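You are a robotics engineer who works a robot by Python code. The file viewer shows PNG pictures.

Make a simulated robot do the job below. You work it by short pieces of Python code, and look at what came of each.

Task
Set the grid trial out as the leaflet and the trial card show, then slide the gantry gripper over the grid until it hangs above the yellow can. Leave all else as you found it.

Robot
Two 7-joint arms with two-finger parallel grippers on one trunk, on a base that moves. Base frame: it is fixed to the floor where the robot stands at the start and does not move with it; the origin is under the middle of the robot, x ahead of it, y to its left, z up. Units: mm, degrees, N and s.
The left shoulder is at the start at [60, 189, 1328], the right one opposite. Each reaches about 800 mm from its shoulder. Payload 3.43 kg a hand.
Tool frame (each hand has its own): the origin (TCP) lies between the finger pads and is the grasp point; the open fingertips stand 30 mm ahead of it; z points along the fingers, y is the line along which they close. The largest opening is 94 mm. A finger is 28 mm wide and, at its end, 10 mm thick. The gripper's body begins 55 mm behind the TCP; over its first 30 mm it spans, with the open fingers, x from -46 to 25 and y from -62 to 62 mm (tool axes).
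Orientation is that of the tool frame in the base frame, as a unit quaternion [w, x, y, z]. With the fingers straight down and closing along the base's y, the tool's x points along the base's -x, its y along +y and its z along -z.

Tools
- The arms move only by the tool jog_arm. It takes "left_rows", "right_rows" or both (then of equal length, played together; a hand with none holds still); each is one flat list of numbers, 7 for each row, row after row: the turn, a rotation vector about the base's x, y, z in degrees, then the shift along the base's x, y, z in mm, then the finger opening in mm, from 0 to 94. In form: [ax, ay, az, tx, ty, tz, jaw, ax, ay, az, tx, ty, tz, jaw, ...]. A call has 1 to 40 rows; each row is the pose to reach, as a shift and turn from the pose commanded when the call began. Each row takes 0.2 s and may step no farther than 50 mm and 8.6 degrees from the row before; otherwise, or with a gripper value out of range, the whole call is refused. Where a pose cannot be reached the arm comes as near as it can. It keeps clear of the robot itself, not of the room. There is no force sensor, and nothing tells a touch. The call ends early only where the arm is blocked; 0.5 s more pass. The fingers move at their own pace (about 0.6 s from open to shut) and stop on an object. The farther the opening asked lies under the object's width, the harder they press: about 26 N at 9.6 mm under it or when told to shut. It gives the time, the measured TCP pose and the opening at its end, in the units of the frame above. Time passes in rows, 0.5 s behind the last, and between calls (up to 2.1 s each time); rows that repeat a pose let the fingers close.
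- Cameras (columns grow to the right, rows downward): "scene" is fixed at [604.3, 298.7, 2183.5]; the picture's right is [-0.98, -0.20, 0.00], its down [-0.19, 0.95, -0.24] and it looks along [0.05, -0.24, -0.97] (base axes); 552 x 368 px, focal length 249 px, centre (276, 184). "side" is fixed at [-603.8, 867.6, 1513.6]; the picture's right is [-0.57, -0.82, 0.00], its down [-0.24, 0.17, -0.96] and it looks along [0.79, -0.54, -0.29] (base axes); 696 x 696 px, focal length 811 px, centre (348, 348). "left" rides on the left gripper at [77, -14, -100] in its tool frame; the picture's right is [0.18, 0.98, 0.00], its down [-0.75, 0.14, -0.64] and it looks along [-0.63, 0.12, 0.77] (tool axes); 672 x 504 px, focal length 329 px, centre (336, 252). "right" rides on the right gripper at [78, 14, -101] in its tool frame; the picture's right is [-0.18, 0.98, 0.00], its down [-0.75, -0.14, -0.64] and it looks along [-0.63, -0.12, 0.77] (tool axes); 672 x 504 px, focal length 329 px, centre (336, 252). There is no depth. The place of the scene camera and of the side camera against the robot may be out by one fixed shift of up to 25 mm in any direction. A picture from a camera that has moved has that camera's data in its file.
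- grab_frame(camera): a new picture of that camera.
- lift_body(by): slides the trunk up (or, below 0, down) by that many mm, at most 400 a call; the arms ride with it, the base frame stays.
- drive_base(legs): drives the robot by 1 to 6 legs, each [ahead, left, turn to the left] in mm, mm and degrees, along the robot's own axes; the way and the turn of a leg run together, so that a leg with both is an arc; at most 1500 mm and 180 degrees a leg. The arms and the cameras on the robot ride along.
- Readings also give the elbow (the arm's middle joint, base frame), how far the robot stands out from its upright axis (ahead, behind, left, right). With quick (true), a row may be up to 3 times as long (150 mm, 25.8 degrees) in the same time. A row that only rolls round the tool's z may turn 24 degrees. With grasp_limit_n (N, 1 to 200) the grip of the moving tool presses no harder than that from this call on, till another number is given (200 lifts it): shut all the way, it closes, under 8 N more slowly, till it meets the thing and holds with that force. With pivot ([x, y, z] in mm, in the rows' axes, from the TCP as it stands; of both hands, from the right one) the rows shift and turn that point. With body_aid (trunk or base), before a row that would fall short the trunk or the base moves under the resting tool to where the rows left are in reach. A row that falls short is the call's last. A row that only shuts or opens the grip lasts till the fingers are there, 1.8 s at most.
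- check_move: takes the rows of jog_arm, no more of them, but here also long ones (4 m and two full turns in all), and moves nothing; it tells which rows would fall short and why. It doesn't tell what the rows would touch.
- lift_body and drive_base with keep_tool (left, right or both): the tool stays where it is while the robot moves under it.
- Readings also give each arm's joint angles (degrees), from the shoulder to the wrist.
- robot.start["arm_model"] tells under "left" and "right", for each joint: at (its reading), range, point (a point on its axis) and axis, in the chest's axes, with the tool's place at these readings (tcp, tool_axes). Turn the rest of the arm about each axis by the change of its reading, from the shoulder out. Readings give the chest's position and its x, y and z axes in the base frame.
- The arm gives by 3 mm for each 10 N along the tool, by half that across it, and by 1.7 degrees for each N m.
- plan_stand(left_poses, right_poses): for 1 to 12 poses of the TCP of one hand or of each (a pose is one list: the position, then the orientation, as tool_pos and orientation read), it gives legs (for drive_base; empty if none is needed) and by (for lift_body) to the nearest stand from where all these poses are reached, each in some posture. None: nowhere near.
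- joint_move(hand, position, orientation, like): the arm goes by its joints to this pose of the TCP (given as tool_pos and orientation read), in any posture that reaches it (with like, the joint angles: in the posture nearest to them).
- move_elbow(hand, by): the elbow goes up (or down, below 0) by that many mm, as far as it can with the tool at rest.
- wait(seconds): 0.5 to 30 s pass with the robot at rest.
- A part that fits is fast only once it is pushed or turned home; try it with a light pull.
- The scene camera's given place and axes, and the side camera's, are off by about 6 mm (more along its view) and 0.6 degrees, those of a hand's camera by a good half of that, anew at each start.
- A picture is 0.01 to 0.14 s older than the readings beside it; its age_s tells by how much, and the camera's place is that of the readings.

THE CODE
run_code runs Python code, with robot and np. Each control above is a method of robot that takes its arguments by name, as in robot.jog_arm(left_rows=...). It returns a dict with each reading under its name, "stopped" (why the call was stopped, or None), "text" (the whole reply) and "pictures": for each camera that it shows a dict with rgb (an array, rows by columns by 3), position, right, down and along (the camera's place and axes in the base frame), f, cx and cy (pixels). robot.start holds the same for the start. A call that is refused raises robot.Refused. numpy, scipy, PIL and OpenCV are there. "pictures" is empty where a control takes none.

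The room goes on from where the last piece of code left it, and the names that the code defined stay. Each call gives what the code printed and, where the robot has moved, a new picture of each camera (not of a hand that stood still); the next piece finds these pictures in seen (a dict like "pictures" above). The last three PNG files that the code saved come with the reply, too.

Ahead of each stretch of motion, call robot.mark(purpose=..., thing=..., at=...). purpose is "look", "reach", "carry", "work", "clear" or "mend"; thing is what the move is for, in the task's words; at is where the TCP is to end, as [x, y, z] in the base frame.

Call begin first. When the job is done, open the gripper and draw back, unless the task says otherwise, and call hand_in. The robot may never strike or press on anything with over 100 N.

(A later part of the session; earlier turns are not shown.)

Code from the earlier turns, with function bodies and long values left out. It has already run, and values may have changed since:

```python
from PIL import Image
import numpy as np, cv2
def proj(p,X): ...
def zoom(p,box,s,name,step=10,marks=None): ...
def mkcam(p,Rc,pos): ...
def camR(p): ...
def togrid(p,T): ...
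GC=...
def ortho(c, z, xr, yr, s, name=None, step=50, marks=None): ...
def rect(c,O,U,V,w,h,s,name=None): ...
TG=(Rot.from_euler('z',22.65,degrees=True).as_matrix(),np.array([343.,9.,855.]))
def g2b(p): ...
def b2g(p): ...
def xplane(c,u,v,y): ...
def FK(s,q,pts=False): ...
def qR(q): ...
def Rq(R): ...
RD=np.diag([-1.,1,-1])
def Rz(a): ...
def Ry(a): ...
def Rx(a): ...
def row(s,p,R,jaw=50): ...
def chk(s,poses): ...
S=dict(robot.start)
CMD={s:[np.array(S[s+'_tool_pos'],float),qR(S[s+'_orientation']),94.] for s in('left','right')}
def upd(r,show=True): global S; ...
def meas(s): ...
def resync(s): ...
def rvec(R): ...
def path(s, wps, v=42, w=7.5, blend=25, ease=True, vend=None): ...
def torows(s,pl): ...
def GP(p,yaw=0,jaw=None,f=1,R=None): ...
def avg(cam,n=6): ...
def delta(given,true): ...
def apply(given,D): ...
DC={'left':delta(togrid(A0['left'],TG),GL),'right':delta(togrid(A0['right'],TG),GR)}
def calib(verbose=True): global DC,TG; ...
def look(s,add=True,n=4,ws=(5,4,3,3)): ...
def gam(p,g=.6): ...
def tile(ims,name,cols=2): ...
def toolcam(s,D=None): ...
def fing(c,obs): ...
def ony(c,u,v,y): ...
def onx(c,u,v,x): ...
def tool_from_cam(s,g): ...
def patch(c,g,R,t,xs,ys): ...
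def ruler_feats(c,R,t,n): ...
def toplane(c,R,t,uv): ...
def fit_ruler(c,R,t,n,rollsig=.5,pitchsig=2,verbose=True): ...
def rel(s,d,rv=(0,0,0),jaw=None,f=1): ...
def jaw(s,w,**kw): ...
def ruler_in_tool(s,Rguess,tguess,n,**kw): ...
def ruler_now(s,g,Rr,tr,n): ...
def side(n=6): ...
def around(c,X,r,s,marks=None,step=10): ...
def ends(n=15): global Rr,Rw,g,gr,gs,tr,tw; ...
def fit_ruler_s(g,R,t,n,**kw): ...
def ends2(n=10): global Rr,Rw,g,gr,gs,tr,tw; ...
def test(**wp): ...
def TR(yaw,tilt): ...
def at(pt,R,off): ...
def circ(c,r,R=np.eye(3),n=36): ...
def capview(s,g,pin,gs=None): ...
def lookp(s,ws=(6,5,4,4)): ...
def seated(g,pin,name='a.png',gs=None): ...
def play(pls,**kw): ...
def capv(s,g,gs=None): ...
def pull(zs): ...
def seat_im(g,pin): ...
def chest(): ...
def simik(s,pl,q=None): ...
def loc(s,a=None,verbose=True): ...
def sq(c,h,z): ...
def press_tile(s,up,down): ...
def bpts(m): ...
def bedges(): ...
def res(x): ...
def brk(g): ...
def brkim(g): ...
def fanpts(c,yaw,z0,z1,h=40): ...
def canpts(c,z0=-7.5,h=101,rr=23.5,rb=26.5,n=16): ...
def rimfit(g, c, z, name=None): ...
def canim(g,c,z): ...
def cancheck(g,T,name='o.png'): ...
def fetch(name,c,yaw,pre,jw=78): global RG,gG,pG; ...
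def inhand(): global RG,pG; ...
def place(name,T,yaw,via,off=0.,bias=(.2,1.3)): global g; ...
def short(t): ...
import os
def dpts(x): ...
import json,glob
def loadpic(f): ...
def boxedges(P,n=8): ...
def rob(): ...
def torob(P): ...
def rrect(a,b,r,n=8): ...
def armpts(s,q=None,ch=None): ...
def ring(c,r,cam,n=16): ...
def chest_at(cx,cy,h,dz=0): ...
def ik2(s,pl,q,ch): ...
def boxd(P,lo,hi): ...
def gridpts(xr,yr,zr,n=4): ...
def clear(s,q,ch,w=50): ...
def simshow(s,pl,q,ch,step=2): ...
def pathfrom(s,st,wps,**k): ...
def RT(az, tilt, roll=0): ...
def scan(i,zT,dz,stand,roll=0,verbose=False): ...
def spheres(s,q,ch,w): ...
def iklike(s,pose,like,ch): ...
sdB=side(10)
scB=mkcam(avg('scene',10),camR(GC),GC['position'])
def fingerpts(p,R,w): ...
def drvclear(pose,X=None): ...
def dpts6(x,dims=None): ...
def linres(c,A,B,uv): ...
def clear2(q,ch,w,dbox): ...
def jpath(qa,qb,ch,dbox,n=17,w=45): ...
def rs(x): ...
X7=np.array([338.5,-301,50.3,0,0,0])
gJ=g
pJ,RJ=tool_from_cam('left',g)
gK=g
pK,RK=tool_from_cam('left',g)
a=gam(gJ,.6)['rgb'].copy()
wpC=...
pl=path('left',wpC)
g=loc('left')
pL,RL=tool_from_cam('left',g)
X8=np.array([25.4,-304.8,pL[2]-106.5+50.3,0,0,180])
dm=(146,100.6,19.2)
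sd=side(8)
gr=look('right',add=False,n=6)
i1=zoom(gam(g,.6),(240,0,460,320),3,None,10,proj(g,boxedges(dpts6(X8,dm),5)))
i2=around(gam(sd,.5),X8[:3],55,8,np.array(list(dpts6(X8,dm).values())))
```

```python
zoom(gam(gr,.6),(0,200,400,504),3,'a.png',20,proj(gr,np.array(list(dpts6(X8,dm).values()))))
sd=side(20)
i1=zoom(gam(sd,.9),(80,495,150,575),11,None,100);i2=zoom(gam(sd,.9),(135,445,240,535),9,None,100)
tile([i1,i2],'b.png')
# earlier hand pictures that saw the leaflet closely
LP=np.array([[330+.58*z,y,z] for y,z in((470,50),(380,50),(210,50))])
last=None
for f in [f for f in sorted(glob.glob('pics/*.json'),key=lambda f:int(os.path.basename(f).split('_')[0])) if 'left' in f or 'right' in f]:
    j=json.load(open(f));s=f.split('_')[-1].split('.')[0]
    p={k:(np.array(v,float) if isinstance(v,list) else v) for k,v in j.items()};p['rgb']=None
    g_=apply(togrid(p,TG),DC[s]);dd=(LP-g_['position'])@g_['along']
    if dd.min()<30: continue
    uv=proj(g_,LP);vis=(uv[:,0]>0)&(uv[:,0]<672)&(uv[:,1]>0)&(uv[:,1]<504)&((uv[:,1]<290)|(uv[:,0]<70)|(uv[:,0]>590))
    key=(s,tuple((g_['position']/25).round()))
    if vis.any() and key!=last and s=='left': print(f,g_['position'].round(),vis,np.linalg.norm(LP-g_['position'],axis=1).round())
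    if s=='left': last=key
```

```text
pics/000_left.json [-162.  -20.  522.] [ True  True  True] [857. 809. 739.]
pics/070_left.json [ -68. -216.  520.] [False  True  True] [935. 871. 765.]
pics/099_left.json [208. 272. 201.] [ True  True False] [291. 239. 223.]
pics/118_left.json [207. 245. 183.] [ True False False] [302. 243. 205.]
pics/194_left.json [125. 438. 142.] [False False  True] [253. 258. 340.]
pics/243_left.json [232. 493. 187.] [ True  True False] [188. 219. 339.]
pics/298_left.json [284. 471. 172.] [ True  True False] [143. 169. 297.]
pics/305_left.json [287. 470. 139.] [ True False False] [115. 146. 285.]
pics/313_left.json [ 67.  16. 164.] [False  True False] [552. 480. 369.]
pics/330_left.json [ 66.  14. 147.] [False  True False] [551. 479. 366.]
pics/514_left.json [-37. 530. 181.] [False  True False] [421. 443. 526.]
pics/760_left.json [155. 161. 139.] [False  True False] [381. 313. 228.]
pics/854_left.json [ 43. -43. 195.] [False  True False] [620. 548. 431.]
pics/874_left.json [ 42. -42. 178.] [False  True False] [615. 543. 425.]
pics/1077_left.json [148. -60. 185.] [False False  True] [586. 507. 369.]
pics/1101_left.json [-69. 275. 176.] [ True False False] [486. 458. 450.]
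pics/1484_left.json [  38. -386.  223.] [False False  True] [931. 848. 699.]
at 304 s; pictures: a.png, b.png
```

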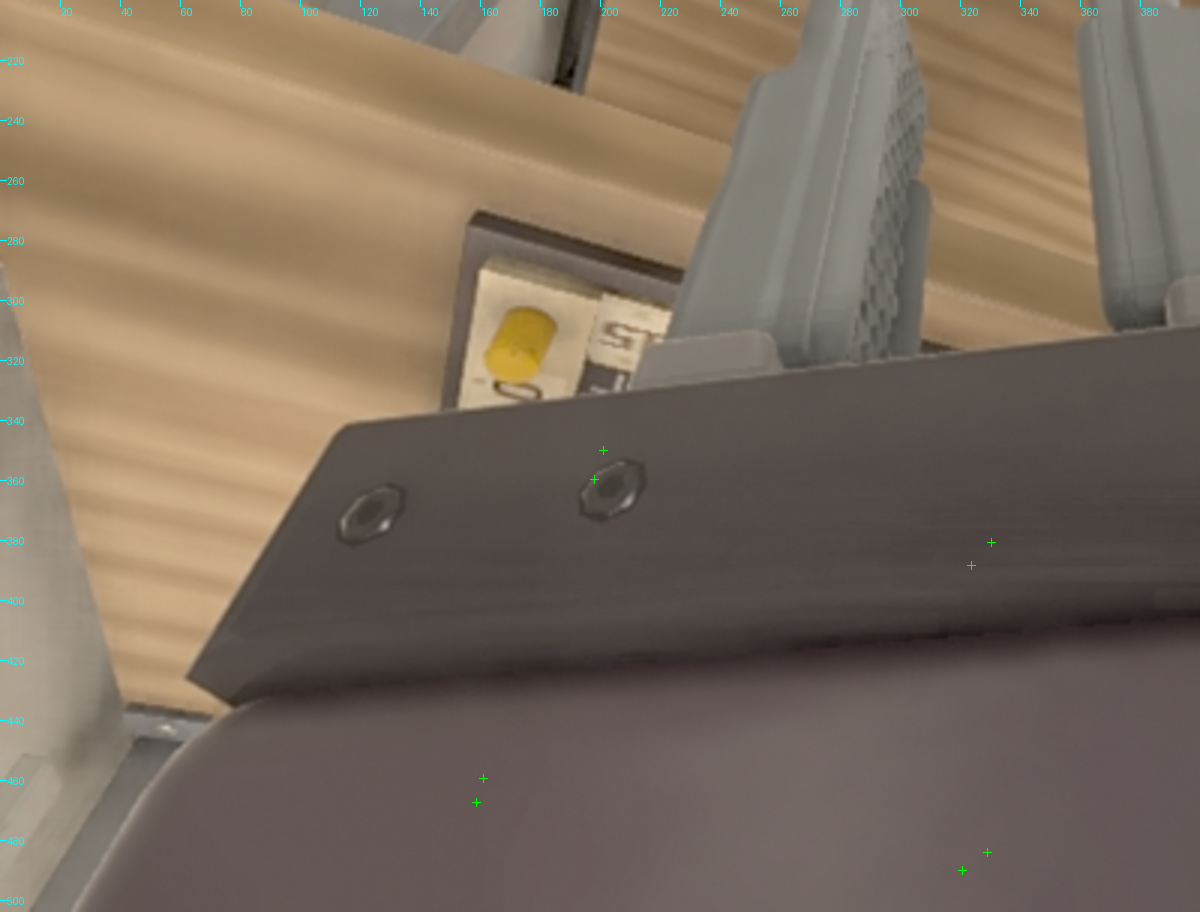

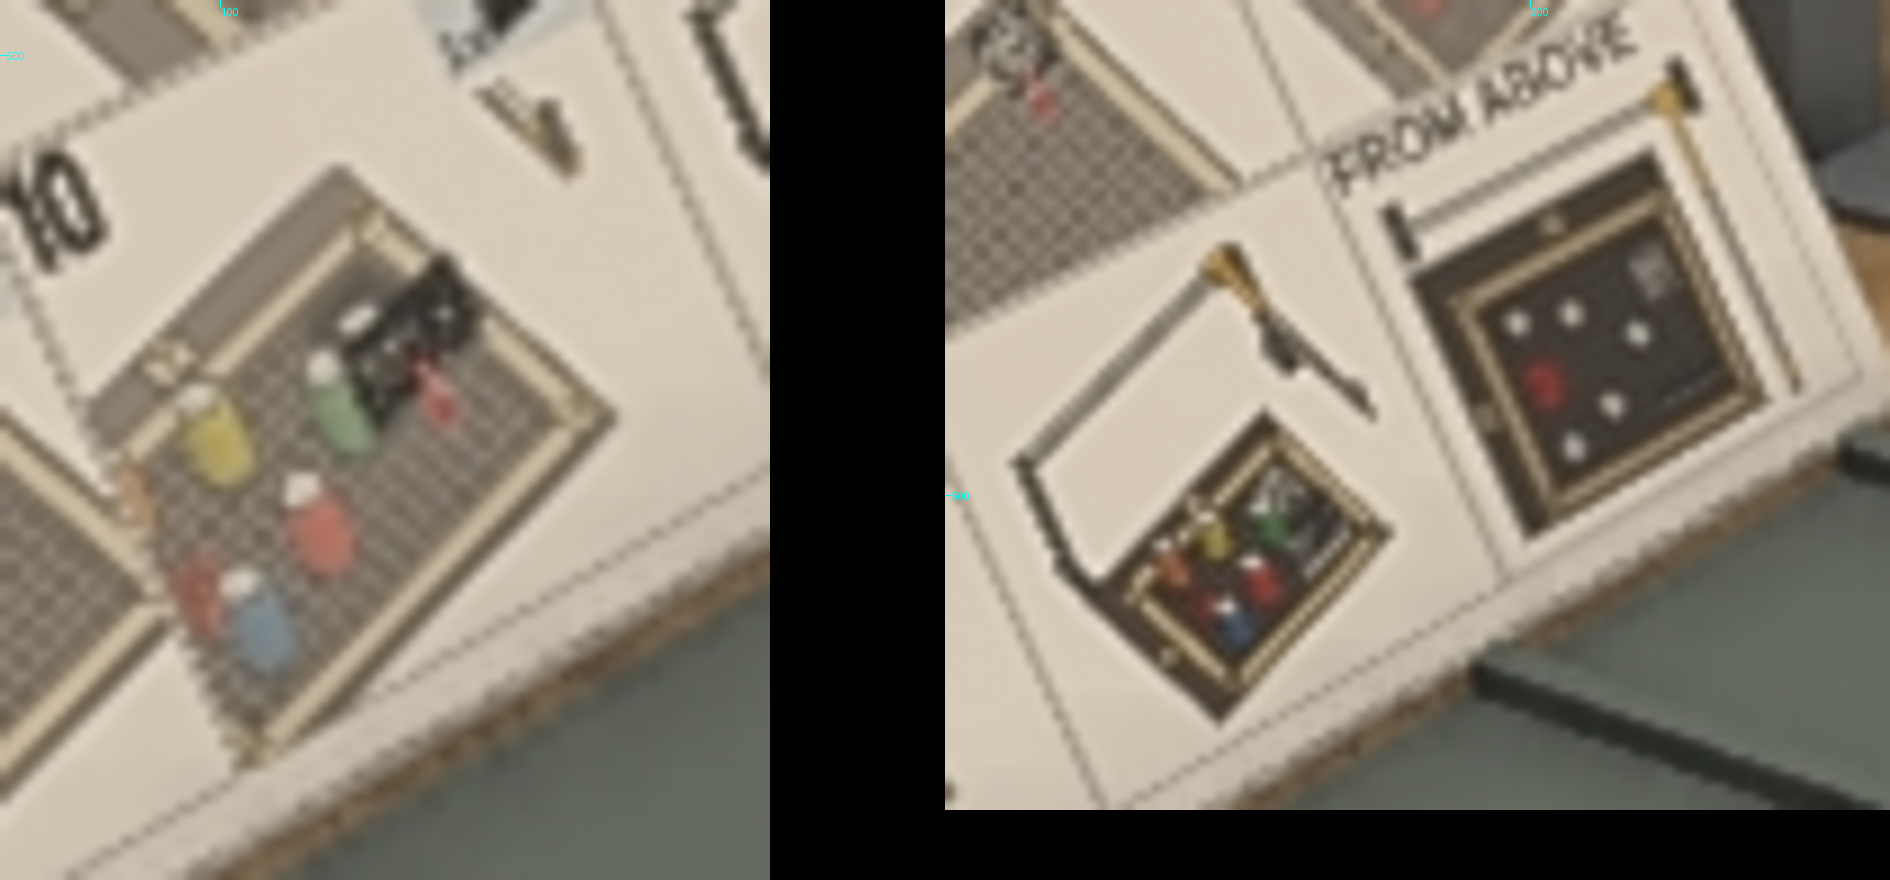

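```python
play({'left':path('left',[GP((26.6,-304,105),90.1,0,.2)],blend=10)})
g=loc('left');print(tool_from_cam('left',g)[0])
robot.mark(purpose="clear",thing="drive",at=g2b((26,-304,160)).tolist())
play({'left':[rel('left',(0,0,0),jaw=26)[:3],rel('left',(0,0,0),jaw=34)[:3],rel('left',(0,0,0),jaw=48)[:3]]})
g=loc('left');gM=g;pL,RL=tool_from_cam('left',g);print(pL,rvec(RL@RD.T))
X8=np.array([25.4,-304.8,50.3,0,0,180])
zoom(gam(g,.6),(240,0,460,320),3.4,'a.png',10,proj(g,boxedges(dpts6(X8,dm),5)))
```

```text
left t 305.1 grid [  26.14 -304.98  107.69] err [-0.04 -1.08  2.69] [0.16 0.03 0.31] w 19.6 q [-17.4, 21.0, 47.8, 95.2, -0.4, 16.0, 166.2]
loc left 91 10 shift [-0.28 -0.08  0.15] [-0.06  0.07 -0.02] med 0.27
[  24.56 -304.26  107.1 ]
left t 306.5 grid [  26.59 -303.65  104.69] err [-0.14  0.32 -0.31] [-0.35  0.1   0.21] w 47.5 q [-17.1, 21.3, 48.2, 95.1, 0.8, 15.2, 164.7]
loc left 80 9 shift [0.38 0.45 0.09] [0.01 0.01 0.08] med 0.24
[  25.14 -303.43  103.21] [ 0.01  0.31 90.4 ]
at 307 s; pictures: scene, left, side, a.png
```

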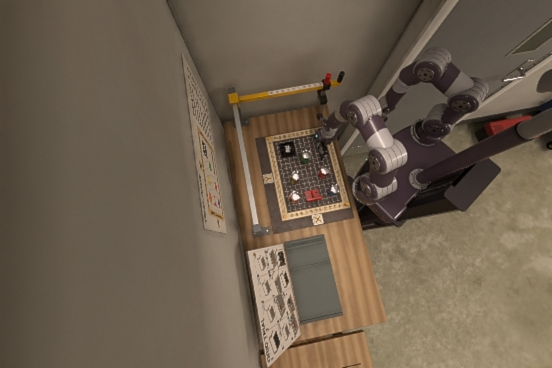

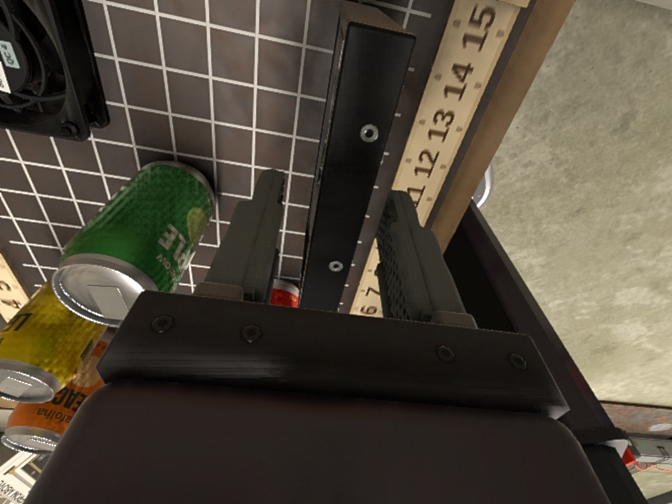

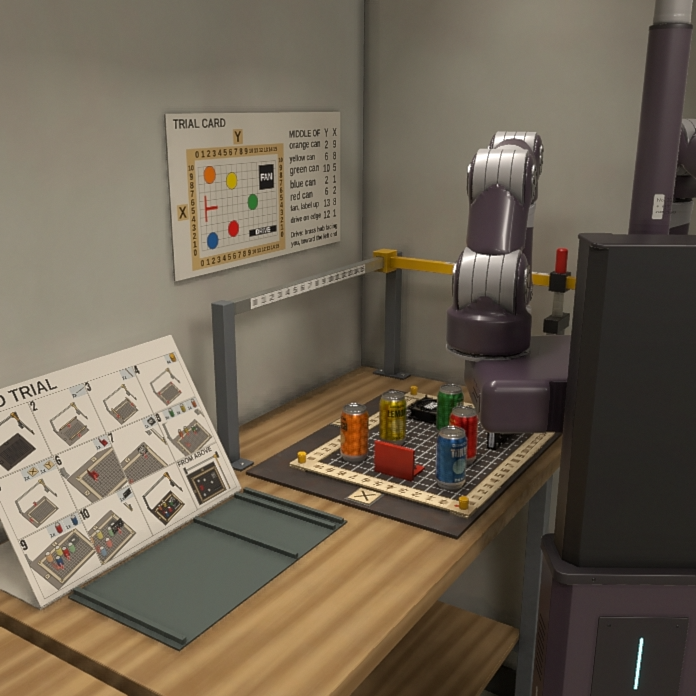

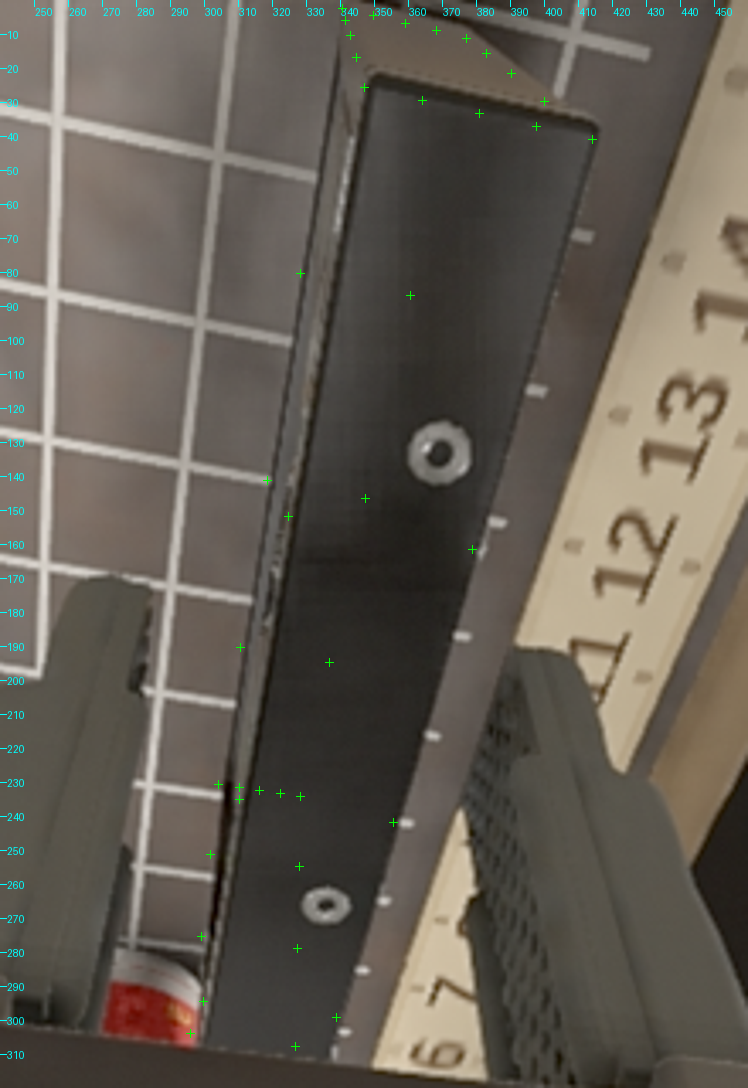

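```python
sd=side(12);sc=mkcam(avg('scene',12),camR(GC),GC['position'])
fsL=[f for f in sorted(glob.glob('pics/*left.json'),key=lambda f:int(os.path.basename(f).split('_')[0]))]
pick=[]
for f in fsL[-140:]:
    j=json.load(open(f));p=b2g(np.array(j['position']))
    if np.linalg.norm(p-[283,-128,182])<25 and not pick: pick.append(f);print(f,p)
HM=np.r_[circ([0,-501,362],9,n=8),circ([0,-501,318],9,n=8),circ([-60,-501,358],10,n=8),[[x,y,z] for x in(-15,15) for y in(-541,-461) for z in(189,216)],[[0,y,127] for y in(-536,-466)]]
s_,gP=loadpic(pick[0])
i1=zoom(gam(gP,.6),(0,120,130,390),3.4,None,20,proj(gP,HM))
i2=zoom(gam(sd,.7),(520,235,600,345),8,None,10,proj(sd,HM))
i3=zoom(gam(sc,.7),(305,62,355,118),14,None,10,proj(sc,HM))
o=Image.new('RGB',(1800,920));o.paste(i1,(0,0));o.paste(i2,(450,0));o.paste(i3,(1095,0));o.save('a.png')
for dz in(150,190):
    ch=chest();ch=(ch[0]+[0,0,dz],ch[1]);st=(CMD['left'][0]+[0,0,dz],CMD['left'][1],48)
    wp=[GP((15,-400,395),30,48),GP((0,-501,402),-30,48),GP((0,-501,358),-30,48),GP((203,-152.4,358),-30,0)]
    pl=pathfrom('left',st,wp);Q=ik2('left',pl,S['left_joint angles'],ch)
    print(dz);print(Q[::2].round())
print(S['trunk travel left (down, up)'],b2g(chest()[0]))
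```

```text
pics/1452_left.json [ 280.8  -133.5   185.37]
150
[[-18.  21.  47.  95.  -0.  17. 164.   0.]
 [-19.  19.  44.  94.  -0.  23. 152.   0.]
 [-20.  18.  40.  91.  -0.  31. 138.   0.]
 [-21.  18.  35.  88.  -0.  38. 125.   0.]
 [-22.  20.  31.  84.  -0.  45. 111.   0.]
 [-23.  24.  28.  78.  -0.  49.  97.   0.]
 [-24.  29.  26.  72.  -0.  53.  83.   0.]
 [-25.  38.  15.  72.  -0.  55.  70.   0.]
 [-26.  55. -12.  81.  -0.  55.  57.   3.]
 [-24.  55. -10.  87.  -0.  48.  52.   0.]
 [-17.  44.  -6. 103.  -0.  38.  45.   0.]
 [ -8.  36.  -3. 116.  -0.  30.  36.   0.]
 [  3.  31.  -0. 125.  -0.  24.  25.   0.]
 [ 17.  28.   1. 130.  -0.  21.  11.   0.]
 [ 26.  27.   1. 131.  -0.  21.   2.   0.]]
190
[[-18.  21.  47.  95.  -0.  17. 164.   0.]
 [-19.  21.  44.  93.  -0.  22. 152.   0.]
 [-20.  21.  41.  90.  -0.  28. 138.   0.]
 [-21.  22.  37.  87.  -0.  34. 125.   0.]
 [-22.  24.  34.  83.  -0.  40. 111.   0.]
 [-23.  28.  31.  78.  -0.  44.  97.   0.]
 [-24.  33.  28.  72.  -0.  47.  83.   0.]
 [-25.  38.  25.  66.  -0.  51.  70.   0.]
 [-26.  44.  22.  60.  -0.  55.  57.   0.]
 [-24.  43.  26.  64.  -0.  47.  52.   0.]
 [-17.  30.  34.  78.  -0.  38.  45.   0.]
 [ -8.  21.  39.  90.  -0.  30.  36.   0.]
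 [  3.  14.  43.  99.  -0.  25.  25.   0.]
 [ 17.  10.  44. 104.  -0.  22.  11.   0.]
 [ 26.   9.  45. 105.  -0.  22.   2.   0.]]
[-819.0, 171.0] [-247.52  -39.16  389.29]
at 307 s; pictures: a.png
```

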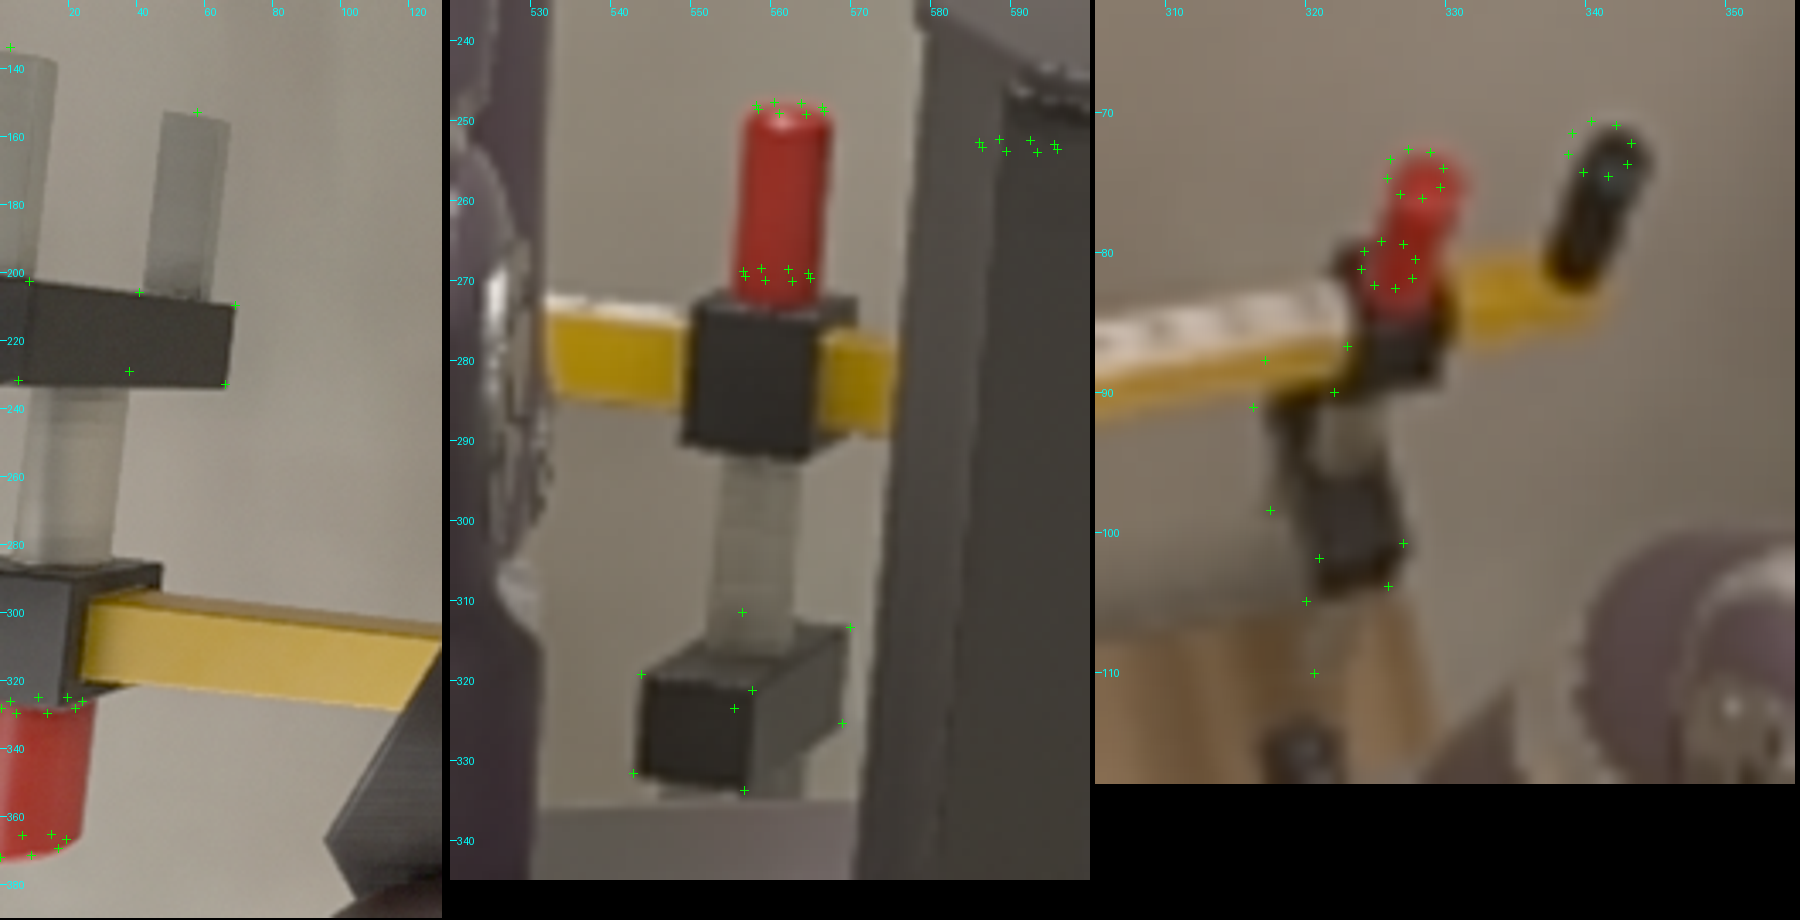

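```python
robot.mark(purpose="reach",thing="gantry gripper's red handle",at=g2b((0,-501,358)).tolist())
p_before={s:meas(s)[0] for s in('left','right')}
r=robot.lift_body(by=165);upd(r);print(r['text'])
resync('left');resync('right');CMD['left'][2]=48
g=loc('left');gN=g;print(tool_from_cam('left',g)[0],b2g(CMD['left'][0]))
sd=side(12)
i2=around(gam(sd,.45),X8[:3],48,9,np.array(list(dpts6(X8,dm).values())))
i2.save('a.png')
for lean in(0,6):
    wp=[GP((18,-380,385),35,48),GP((2,-490,403),R=RT(-84,lean,54),jaw=48),GP((0,-501,395),R=RT(-84,lean,54),jaw=48),GP((0,-501,358),-30,48),GP((203,-152.4,358),-30,0)]
    print(lean,test(left=wp))
```

```text
clock: 309.0
left_tool_pos: [480.4, -256.7, 1125.3]
left_orientation: [0.002, 0.835, -0.551, 0.0]
left_width: 47.5
left_joint angles: [-17.3, 21.2, 47.4, 95.8, 0.7, 15.4, 165.0]
left_elbow: [412.9, -170.8, 1580.2]
right_tool_pos: [254.5, -393.7, 1129.9]
right_orientation: [0.0, -0.48, 0.877, -0.001]
right_width: 27.8
right_joint angles: [-11.0, 4.7, 59.3, 115.8, -40.5, 0.0, -41.1]
right_elbow: [217.7, -377.6, 1604.9]
trunk travel left (down, up): [-984.0, 6.0]
robot x, y, heading: [124.5, -118.2, -35.2]
stands out: [470.0, 249.0, 271.0, 266.0]
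chest position: [125.8, -120.0, 1408.2]
chest axes: [[0.8172, -0.5764, -0.0014], [0.5764, 0.8172, 0.0002], [0.001, -0.001, 1.0]]
loc left 139 0 shift [-0.43 -0.92  0.7 ] [ 0.02 -0.07  0.02] med 0.2
[  24.69 -304.38  268.07] [  26.41 -303.57  268.79]
0 every row is in reach
6 every row is in reach
at 309 s; pictures: scene, right, left, side, a.png
```

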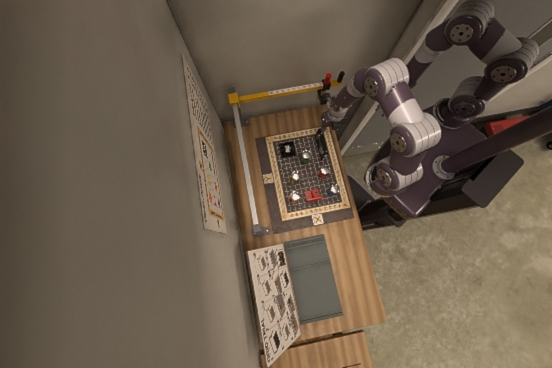

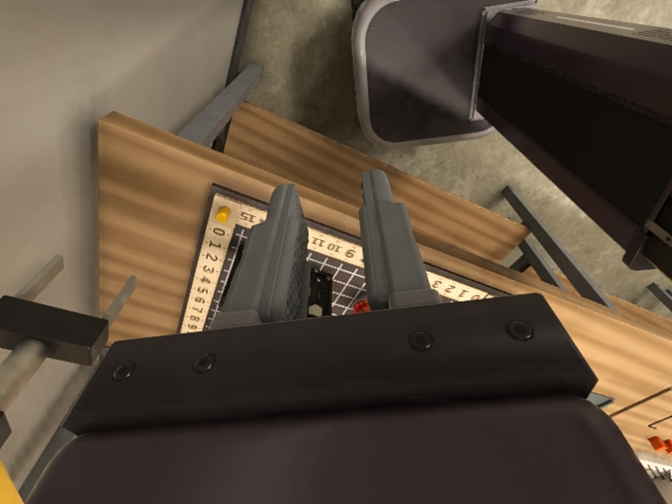

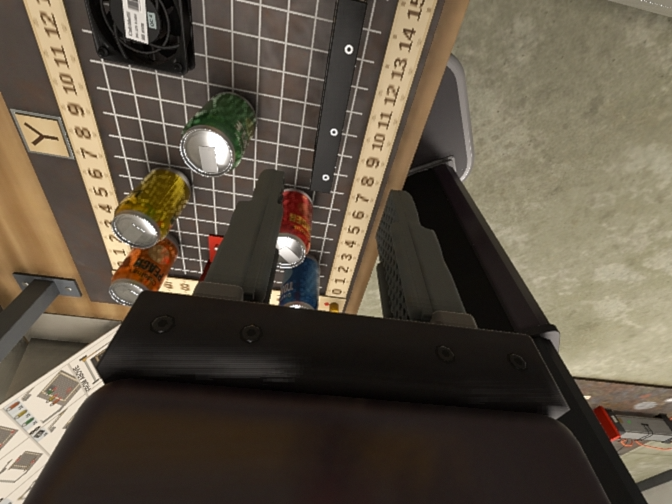

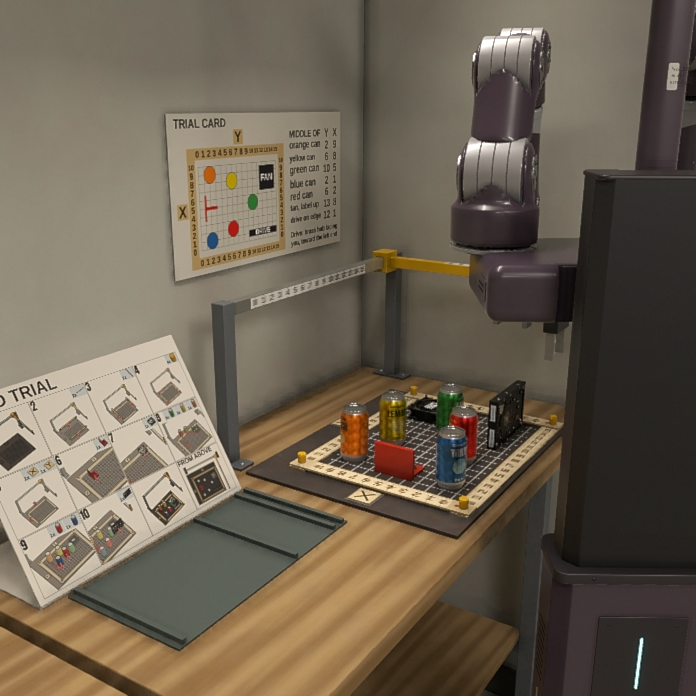

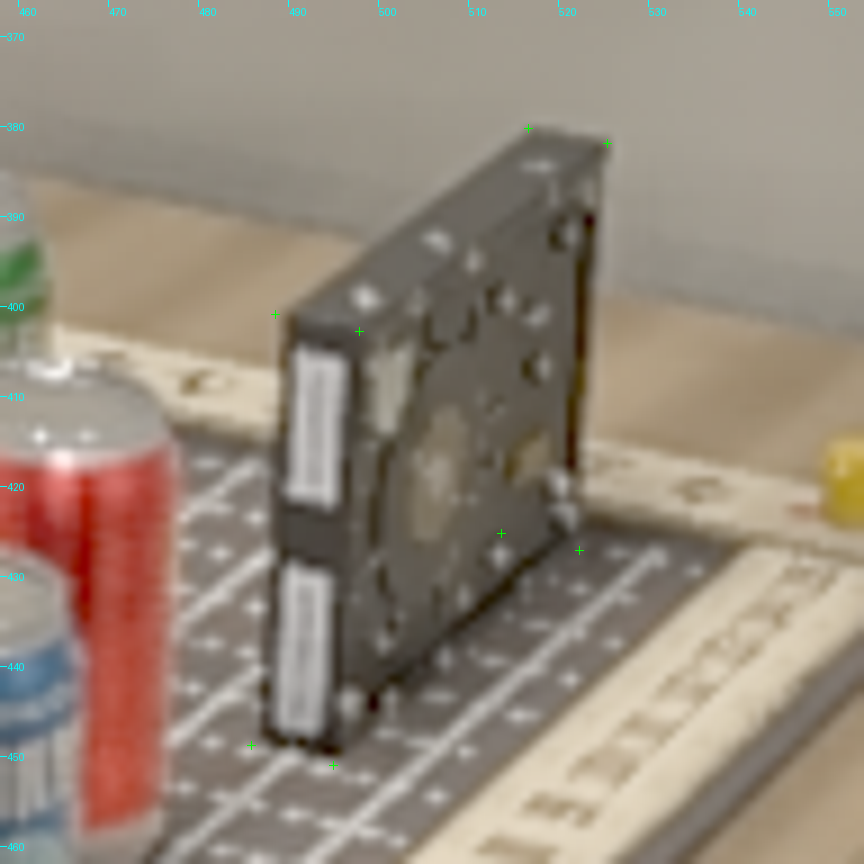

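```python
wp=[GP((23,-335,345),55,48),GP((12,-425,402),R=RT(-84,4,94),jaw=48),GP((1,-501,404),R=RT(-84,5,54),jaw=48),GP((.5,-501,357),-30,48,.5)]
pl=path('left',wp)
Q=simshow('left',pl,S['left_joint angles'],chest(),3)
print(robot.check_move(left_rows=torows('left',pl))['text'])
hb=np.array([[0,-501,z] for z in range(312,363,5)]+[[-60,-501,z] for z in range(303,359,5)])
print([int(np.linalg.norm(fingerpts(b2g(q[0]),TG[0].T@q[1],48)[0][:,None]-hb,axis=2).min()-11) for q in pl])
```

```text
0 [  26. -305.  273.] [-17.  21.  47.  96.   1.  16. 163.   0.] {'rail': 339, 'post': 484, 'wall': 466, 'floor': 243, 'gantry': 50, 'cans': 149}
3 [  24. -323.  316.] [-19.  17.  43.  96.   0.  24. 145.   0.] {'rail': 342, 'post': 500, 'wall': 463, 'floor': 286, 'gantry': 62, 'cans': 196}
6 [  21. -351.  355.] [-20.  16.  38.  93.  -0.  32. 125.   0.] {'rail': 355, 'post': 534, 'wall': 468, 'floor': 324, 'gantry': 76, 'cans': 246}
9 [  16. -394.  382.] [-22.  19.  34.  87.  -0.  38. 106.   0.] {'rail': 369, 'post': 563, 'wall': 472, 'floor': 350, 'gantry': 28, 'cans': 279}
12 [  10. -437.  402.] [-24.  24.  29.  79.   0.  43.  86.   0.] {'rail': 386, 'post': 562, 'wall': 482, 'floor': 369, 'gantry': 11, 'cans': 310}
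15 [   4. -477.  403.] [-25.  32.  25.  70.  -0.  48.  66.   0.] {'rail': 388, 'post': 559, 'wall': 484, 'floor': 370, 'gantry': 12, 'cans': 332}
18 [   1. -501.  379.] [-26.  42.  21.  61.  -0.  53.  54.   0.] {'rail': 381, 'post': 553, 'wall': 487, 'floor': 347, 'gantry': 0, 'cans': 327}
20 [   0. -501.  357.] [-26.  46.  21.  59.  -0.  54.  54.   0.] {'rail': 374, 'post': 550, 'wall': 487, 'floor': 326, 'gantry': 0, 'cans': 312}
every row is in reach
[171, 168, 159, 149, 138, 125, 108, 90, 73, 58, 44, 30, 18, 8, 2, 2, 9, 13, 12, 12, 12]
at 309 s; pictures: scene, side
```

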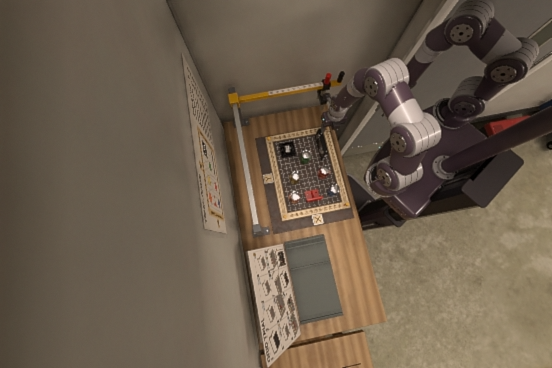

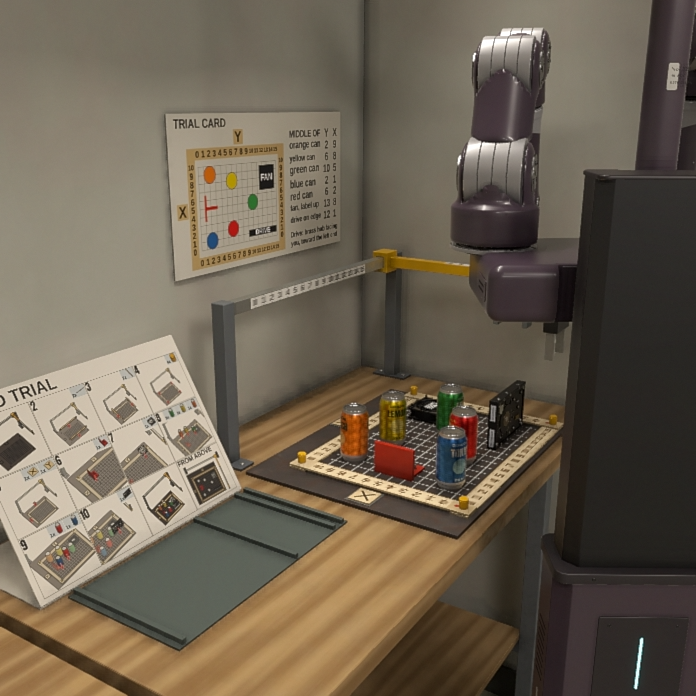

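```python
RH=RT(-30,6)
wp=[GP((23,-335,350),55,48),GP((12,-425,410),R=RT(-70,6,80),jaw=48),GP((-2,-499,411),R=RT(-50,9,20),jaw=48),GP((0,-501,357),R=RH,jaw=48,f=.5)]
pl=path('left',wp)
Q=ik2('left',pl,S['left_joint angles'],chest());print(Q[:,5].round(),Q[:,7].max())
print([int(np.linalg.norm(fingerpts(b2g(q[0]),TG[0].T@q[1],48)[0][:,None]-hb,axis=2).min()-11) for q in pl])
play({'left':pl})
g=look('left',add=False,n=8);gQ=g;pQ,RQ=tool_from_cam('left',g);print(pQ)
i1=ortho(gam(g,.7),362,(-45,45),(-546,-456),8,None,10,circ([0,-501,0],11,n=16))
sd=side(8)
tile([i1,zoom(gam(g,.7),(130,0,560,330),2.1,None,20,proj(g,HM))],'a.png')
```

```text
[16. 19. 22. 25. 28. 30. 32. 34. 36. 37. 39. 41. 42. 44. 45. 46. 48. 48. 48. 49. 49.] 0.005027907384202902
[171, 168, 158, 148, 137, 123, 105, 88, 72, 56, 41, 30, 20, 13, 10, 10, 15, 13, 12, 12, 13]
left t 313.6 grid [  -3.22 -501.92  357.49] err [-2.61 -2.1   0.49] [ 0.04 -0.21 -0.43] w 47.5 q [-28.1, 43.2, 22.4, 62.8, -7.0, 48.3, 60.3]
[  -5.03 -501.48  356.2 ]
at 314 s; pictures: scene, left, side, a.png
```

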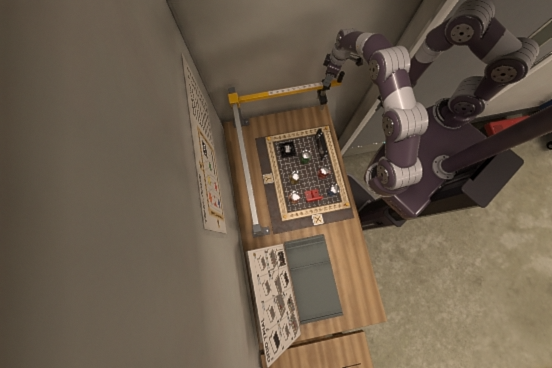

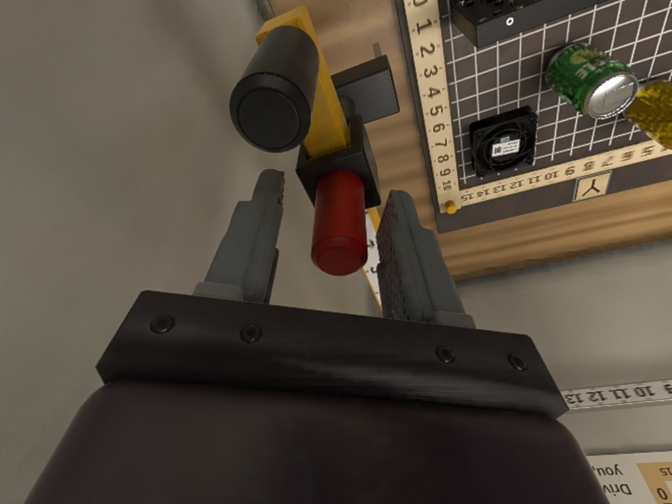

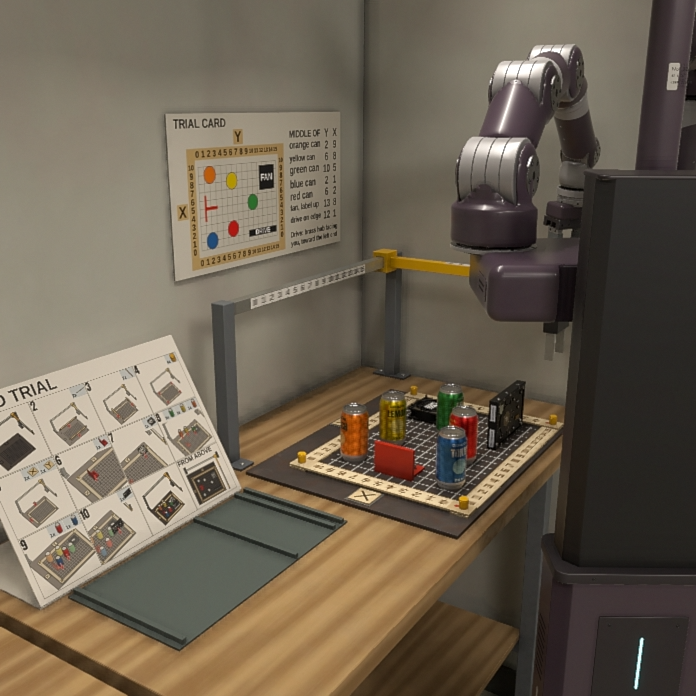

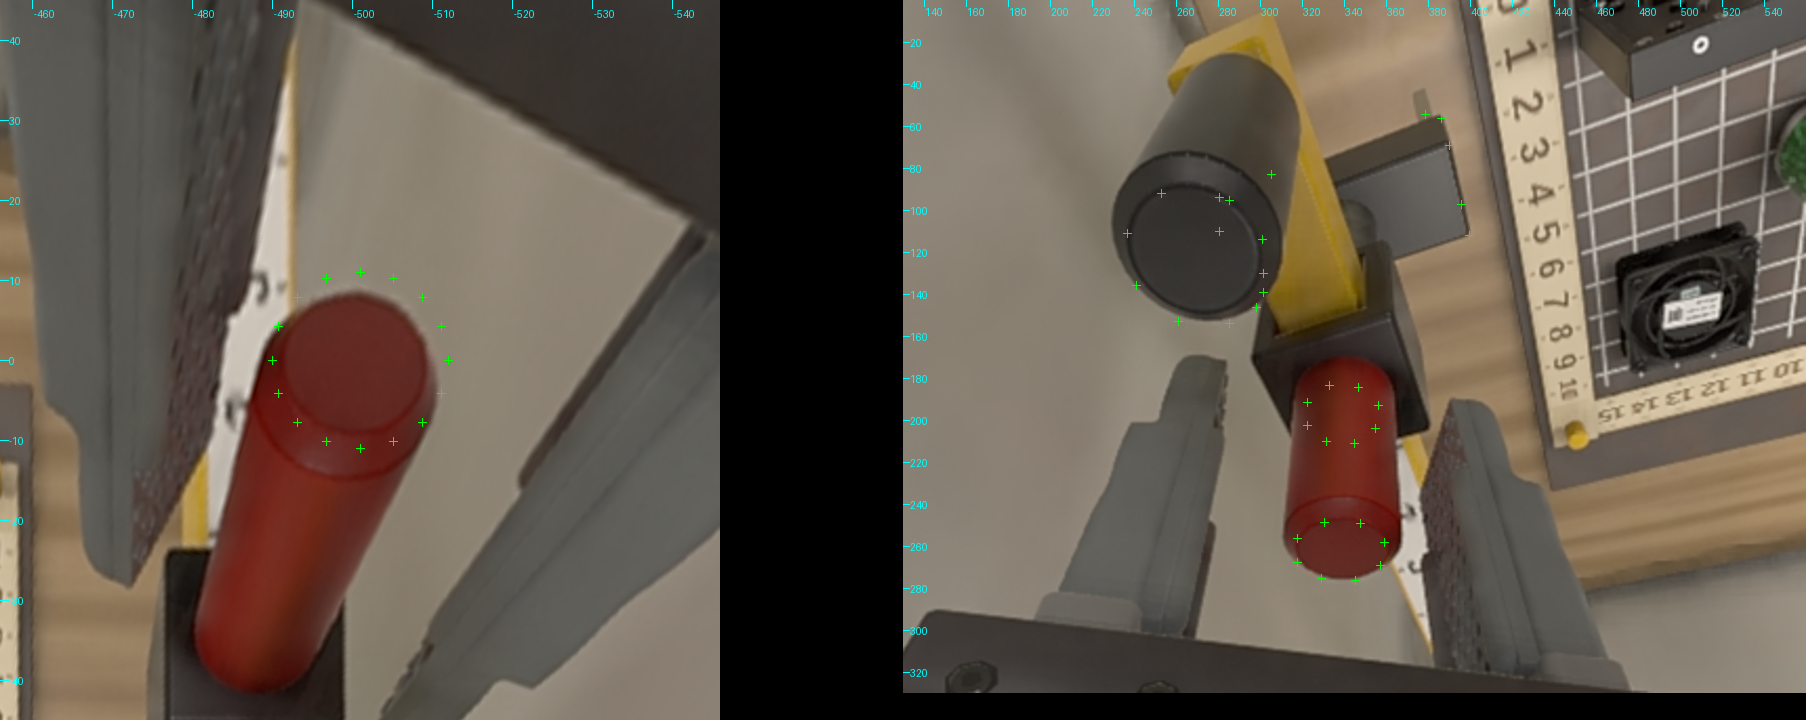

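```python
play({'left':[rel('left',(3,1,0),jaw=36)[:3],rel('left',(3,1,0),jaw=0)[:3],rel('left',(3,1,0),jaw=0)[:3]]})
g=look('left',add=False,n=8);gR0=g;p0_,_=tool_from_cam('left',g);print(p0_)
robot.mark(purpose="work",thing="gantry gripper",at=g2b((204,-153,357)).tolist())
play({'left':[rel('left',np.array([5,7,0])*k)[:3] for k in(.25,.6,1)]})
g=look('left',add=False,n=8);gR1=g;p1_,_=tool_from_cam('left',g);print(p1_-p0_)
a=gam(gR0,.6)['rgb'].copy();a[...,1]=gam(gR1,.6)['rgb'][...,1]
zoom({'rgb':a},(200,0,560,300),3.3,'a.png',20)
```

```text
left t 314.5 grid [   1.11 -499.62  357.79] err [-1.89 -0.38  0.79] [-0.08 -0.2  -0.43] w 23.5 q [-27.7, 42.7, 22.7, 63.3, -6.9, 47.9, 59.7]
[  -1.55 -499.59  355.45]
left t 315.6 grid [   5.64 -495.56  358.09] err [-1.18 -3.28  1.09] [-0.19 -0.31 -0.55] w 23.5 q [-26.9, 41.2, 23.6, 64.9, -7.0, 46.6, 59.0]
[6.5  3.99 0.43]
at 316 s; pictures: scene, left, side, a.png
```

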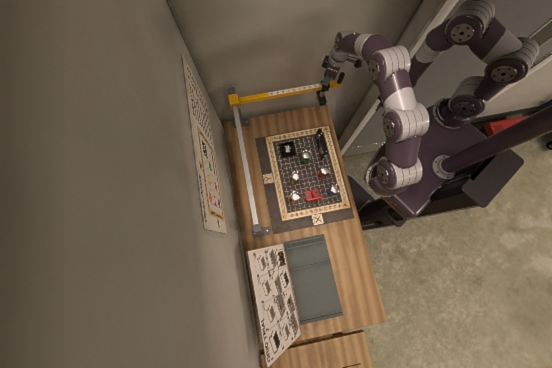

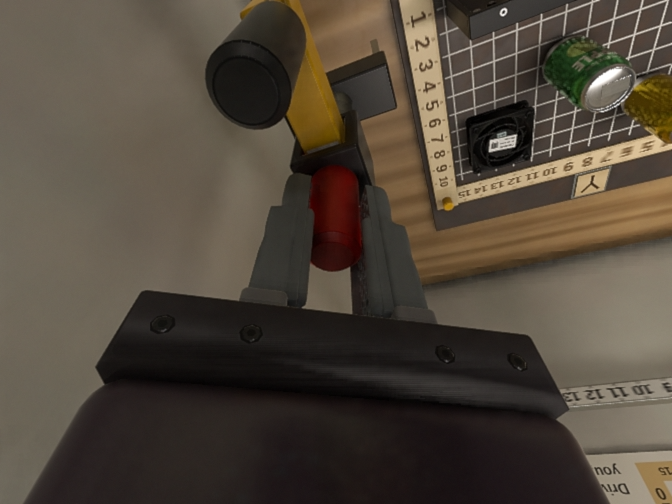

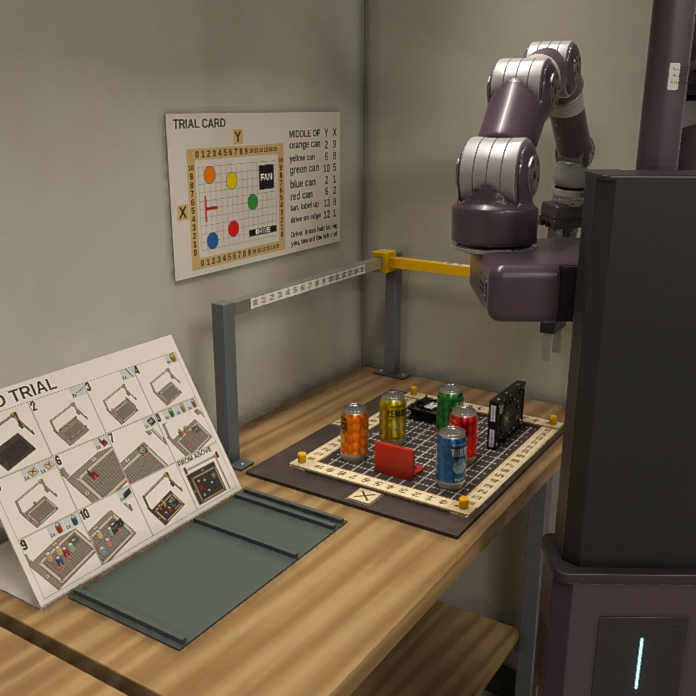

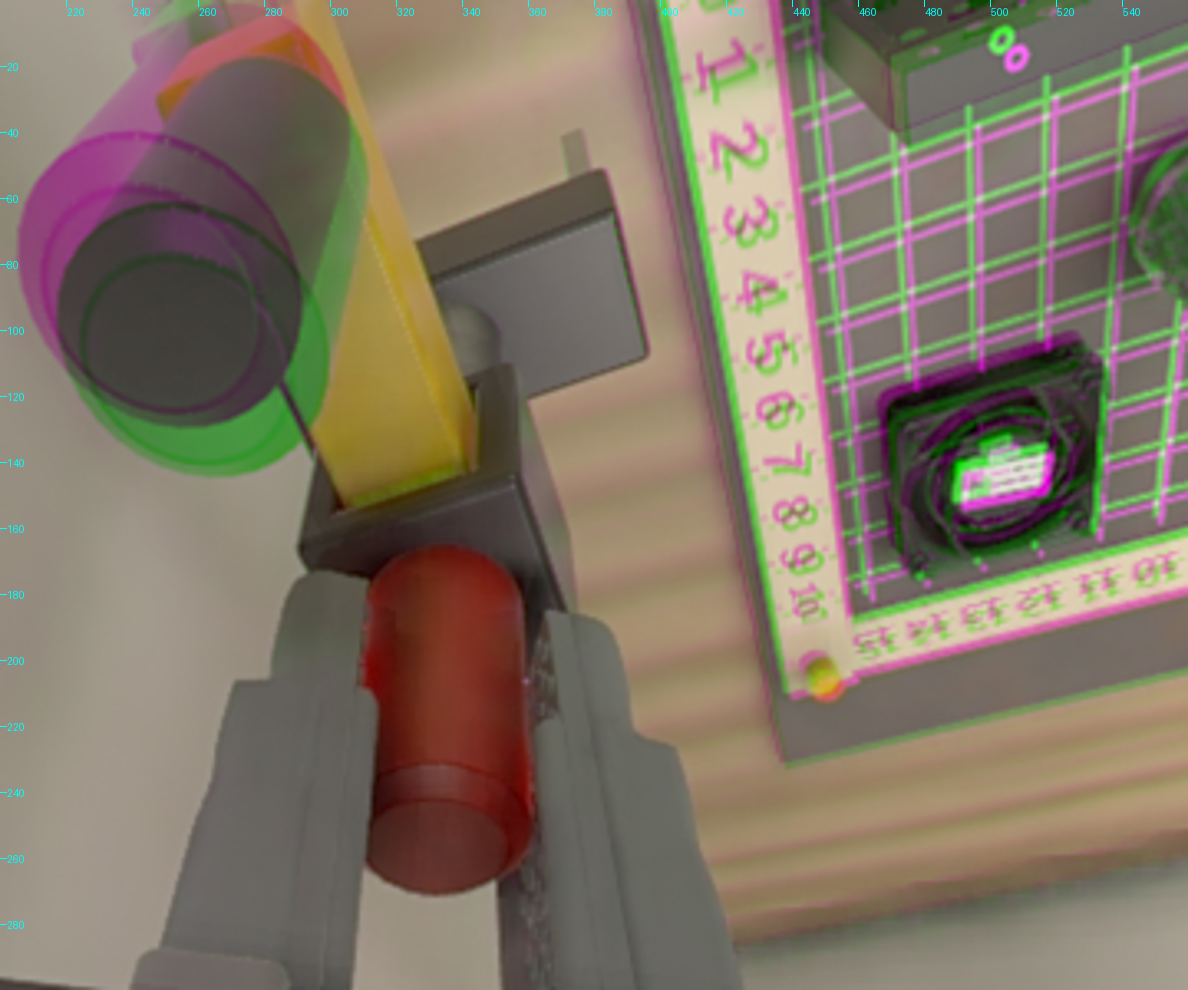

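```python
sd1=side(14);sc1=mkcam(avg('scene',14),camR(GC),GC['position'])
def shift(a,b,box):
    A=a['fl'][box[1]:box[3],box[0]:box[2]];B=b['fl'][box[1]:box[3],box[0]:box[2]]
    def cen(I):
        w=np.clip(I[...,0]-I[...,2]-45,0,None);yy,xx=np.mgrid[:w.shape[0],:w.shape[1]];return np.array([(w*xx).sum(),(w*yy).sum()])/w.sum()
    return cen(B)-cen(A)
print('scene',shift(scB,sc1,(224,86,239,110)),'expect for 4 mm',proj(sc1,np.array([425,-497,300.]))-proj(sc1,np.array([425,-501,300.])))
print('side',shift(sdB,sd1,(366,245,392,277)) ,'expect',proj(sd1,np.array([425,-497,300.]))-proj(sd1,np.array([425,-501,300.])))
i1=zoom(scB,(220,82,250,112),16,None,10);i2=zoom(sc1,(220,82,250,112),16,None,10);tile([i1,i2],'a.png')
```

```text
scene [0.12 1.05] expect for 4 mm [0.14 0.77]
side [-3.11 -5.47] expect [-0.85  0.25]
at 316 s; pictures: a.png
```

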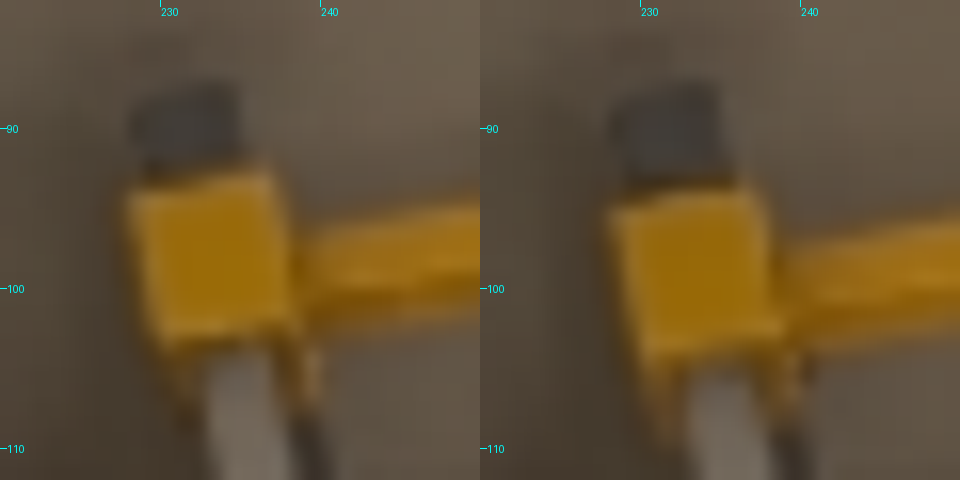

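```python
pl=path('left',[GP((205.5,-151.5,357),R=RH,jaw=0,f=.5)],blend=45)
Q=ik2('left',pl,S['left_joint angles'],chest());print(len(pl),Q[::4].round())
play({'left':pl})
g=look('left',add=False,n=8);gS=g;p2_,_=tool_from_cam('left',g);print(p2_)
sd=side(12);sc=mkcam(avg('scene',12),camR(GC),GC['position'])
def HMat(c): return np.r_[[[c[0]+x,c[1]+y,z] for x in(-15,15) for y in(-40,40) for z in(189,216)],[[c[0],c[1]+y,127] for y in(-35,35)],circ([*c,101.3],22.2,n=8)]
i1=around(gam(sd,.7),[203.2,-152.4,180],85,5,HMat((203.2,-152.4)))
i2=zoom(gam(g,.7),(200,0,560,300),2.5,None,20,proj(g,HMat((203.2,-152.4))))
tile([i1,i2],'a.png')
```

```text
22 [[-26.  41.  24.  65.  -7.  47.  59.   0.]
 [-21.  29.  30.  79.  -7.  38.  55.   0.]
 [-13.  18.  36.  92.  -8.  29.  48.   0.]
 [ -2.  11.  39. 102.  -8.  23.  37.   0.]
 [ 12.   6.  41. 109.  -5.  18.  21.   0.]
 [ 25.   4.  41. 112.  -1.  17.   3.   0.]]
left t 320.3 grid [ 207.59 -153.    356.38] err [ 2.51 -0.57 -0.62] [-0.04  0.03 -0.77] w 23.5 q [26.4, 4.5, 40.9, 111.9, 0.1, 16.5, 0.9]
[ 205.95 -152.55  355.21]
at 320 s; pictures: scene, left, side, a.png
```

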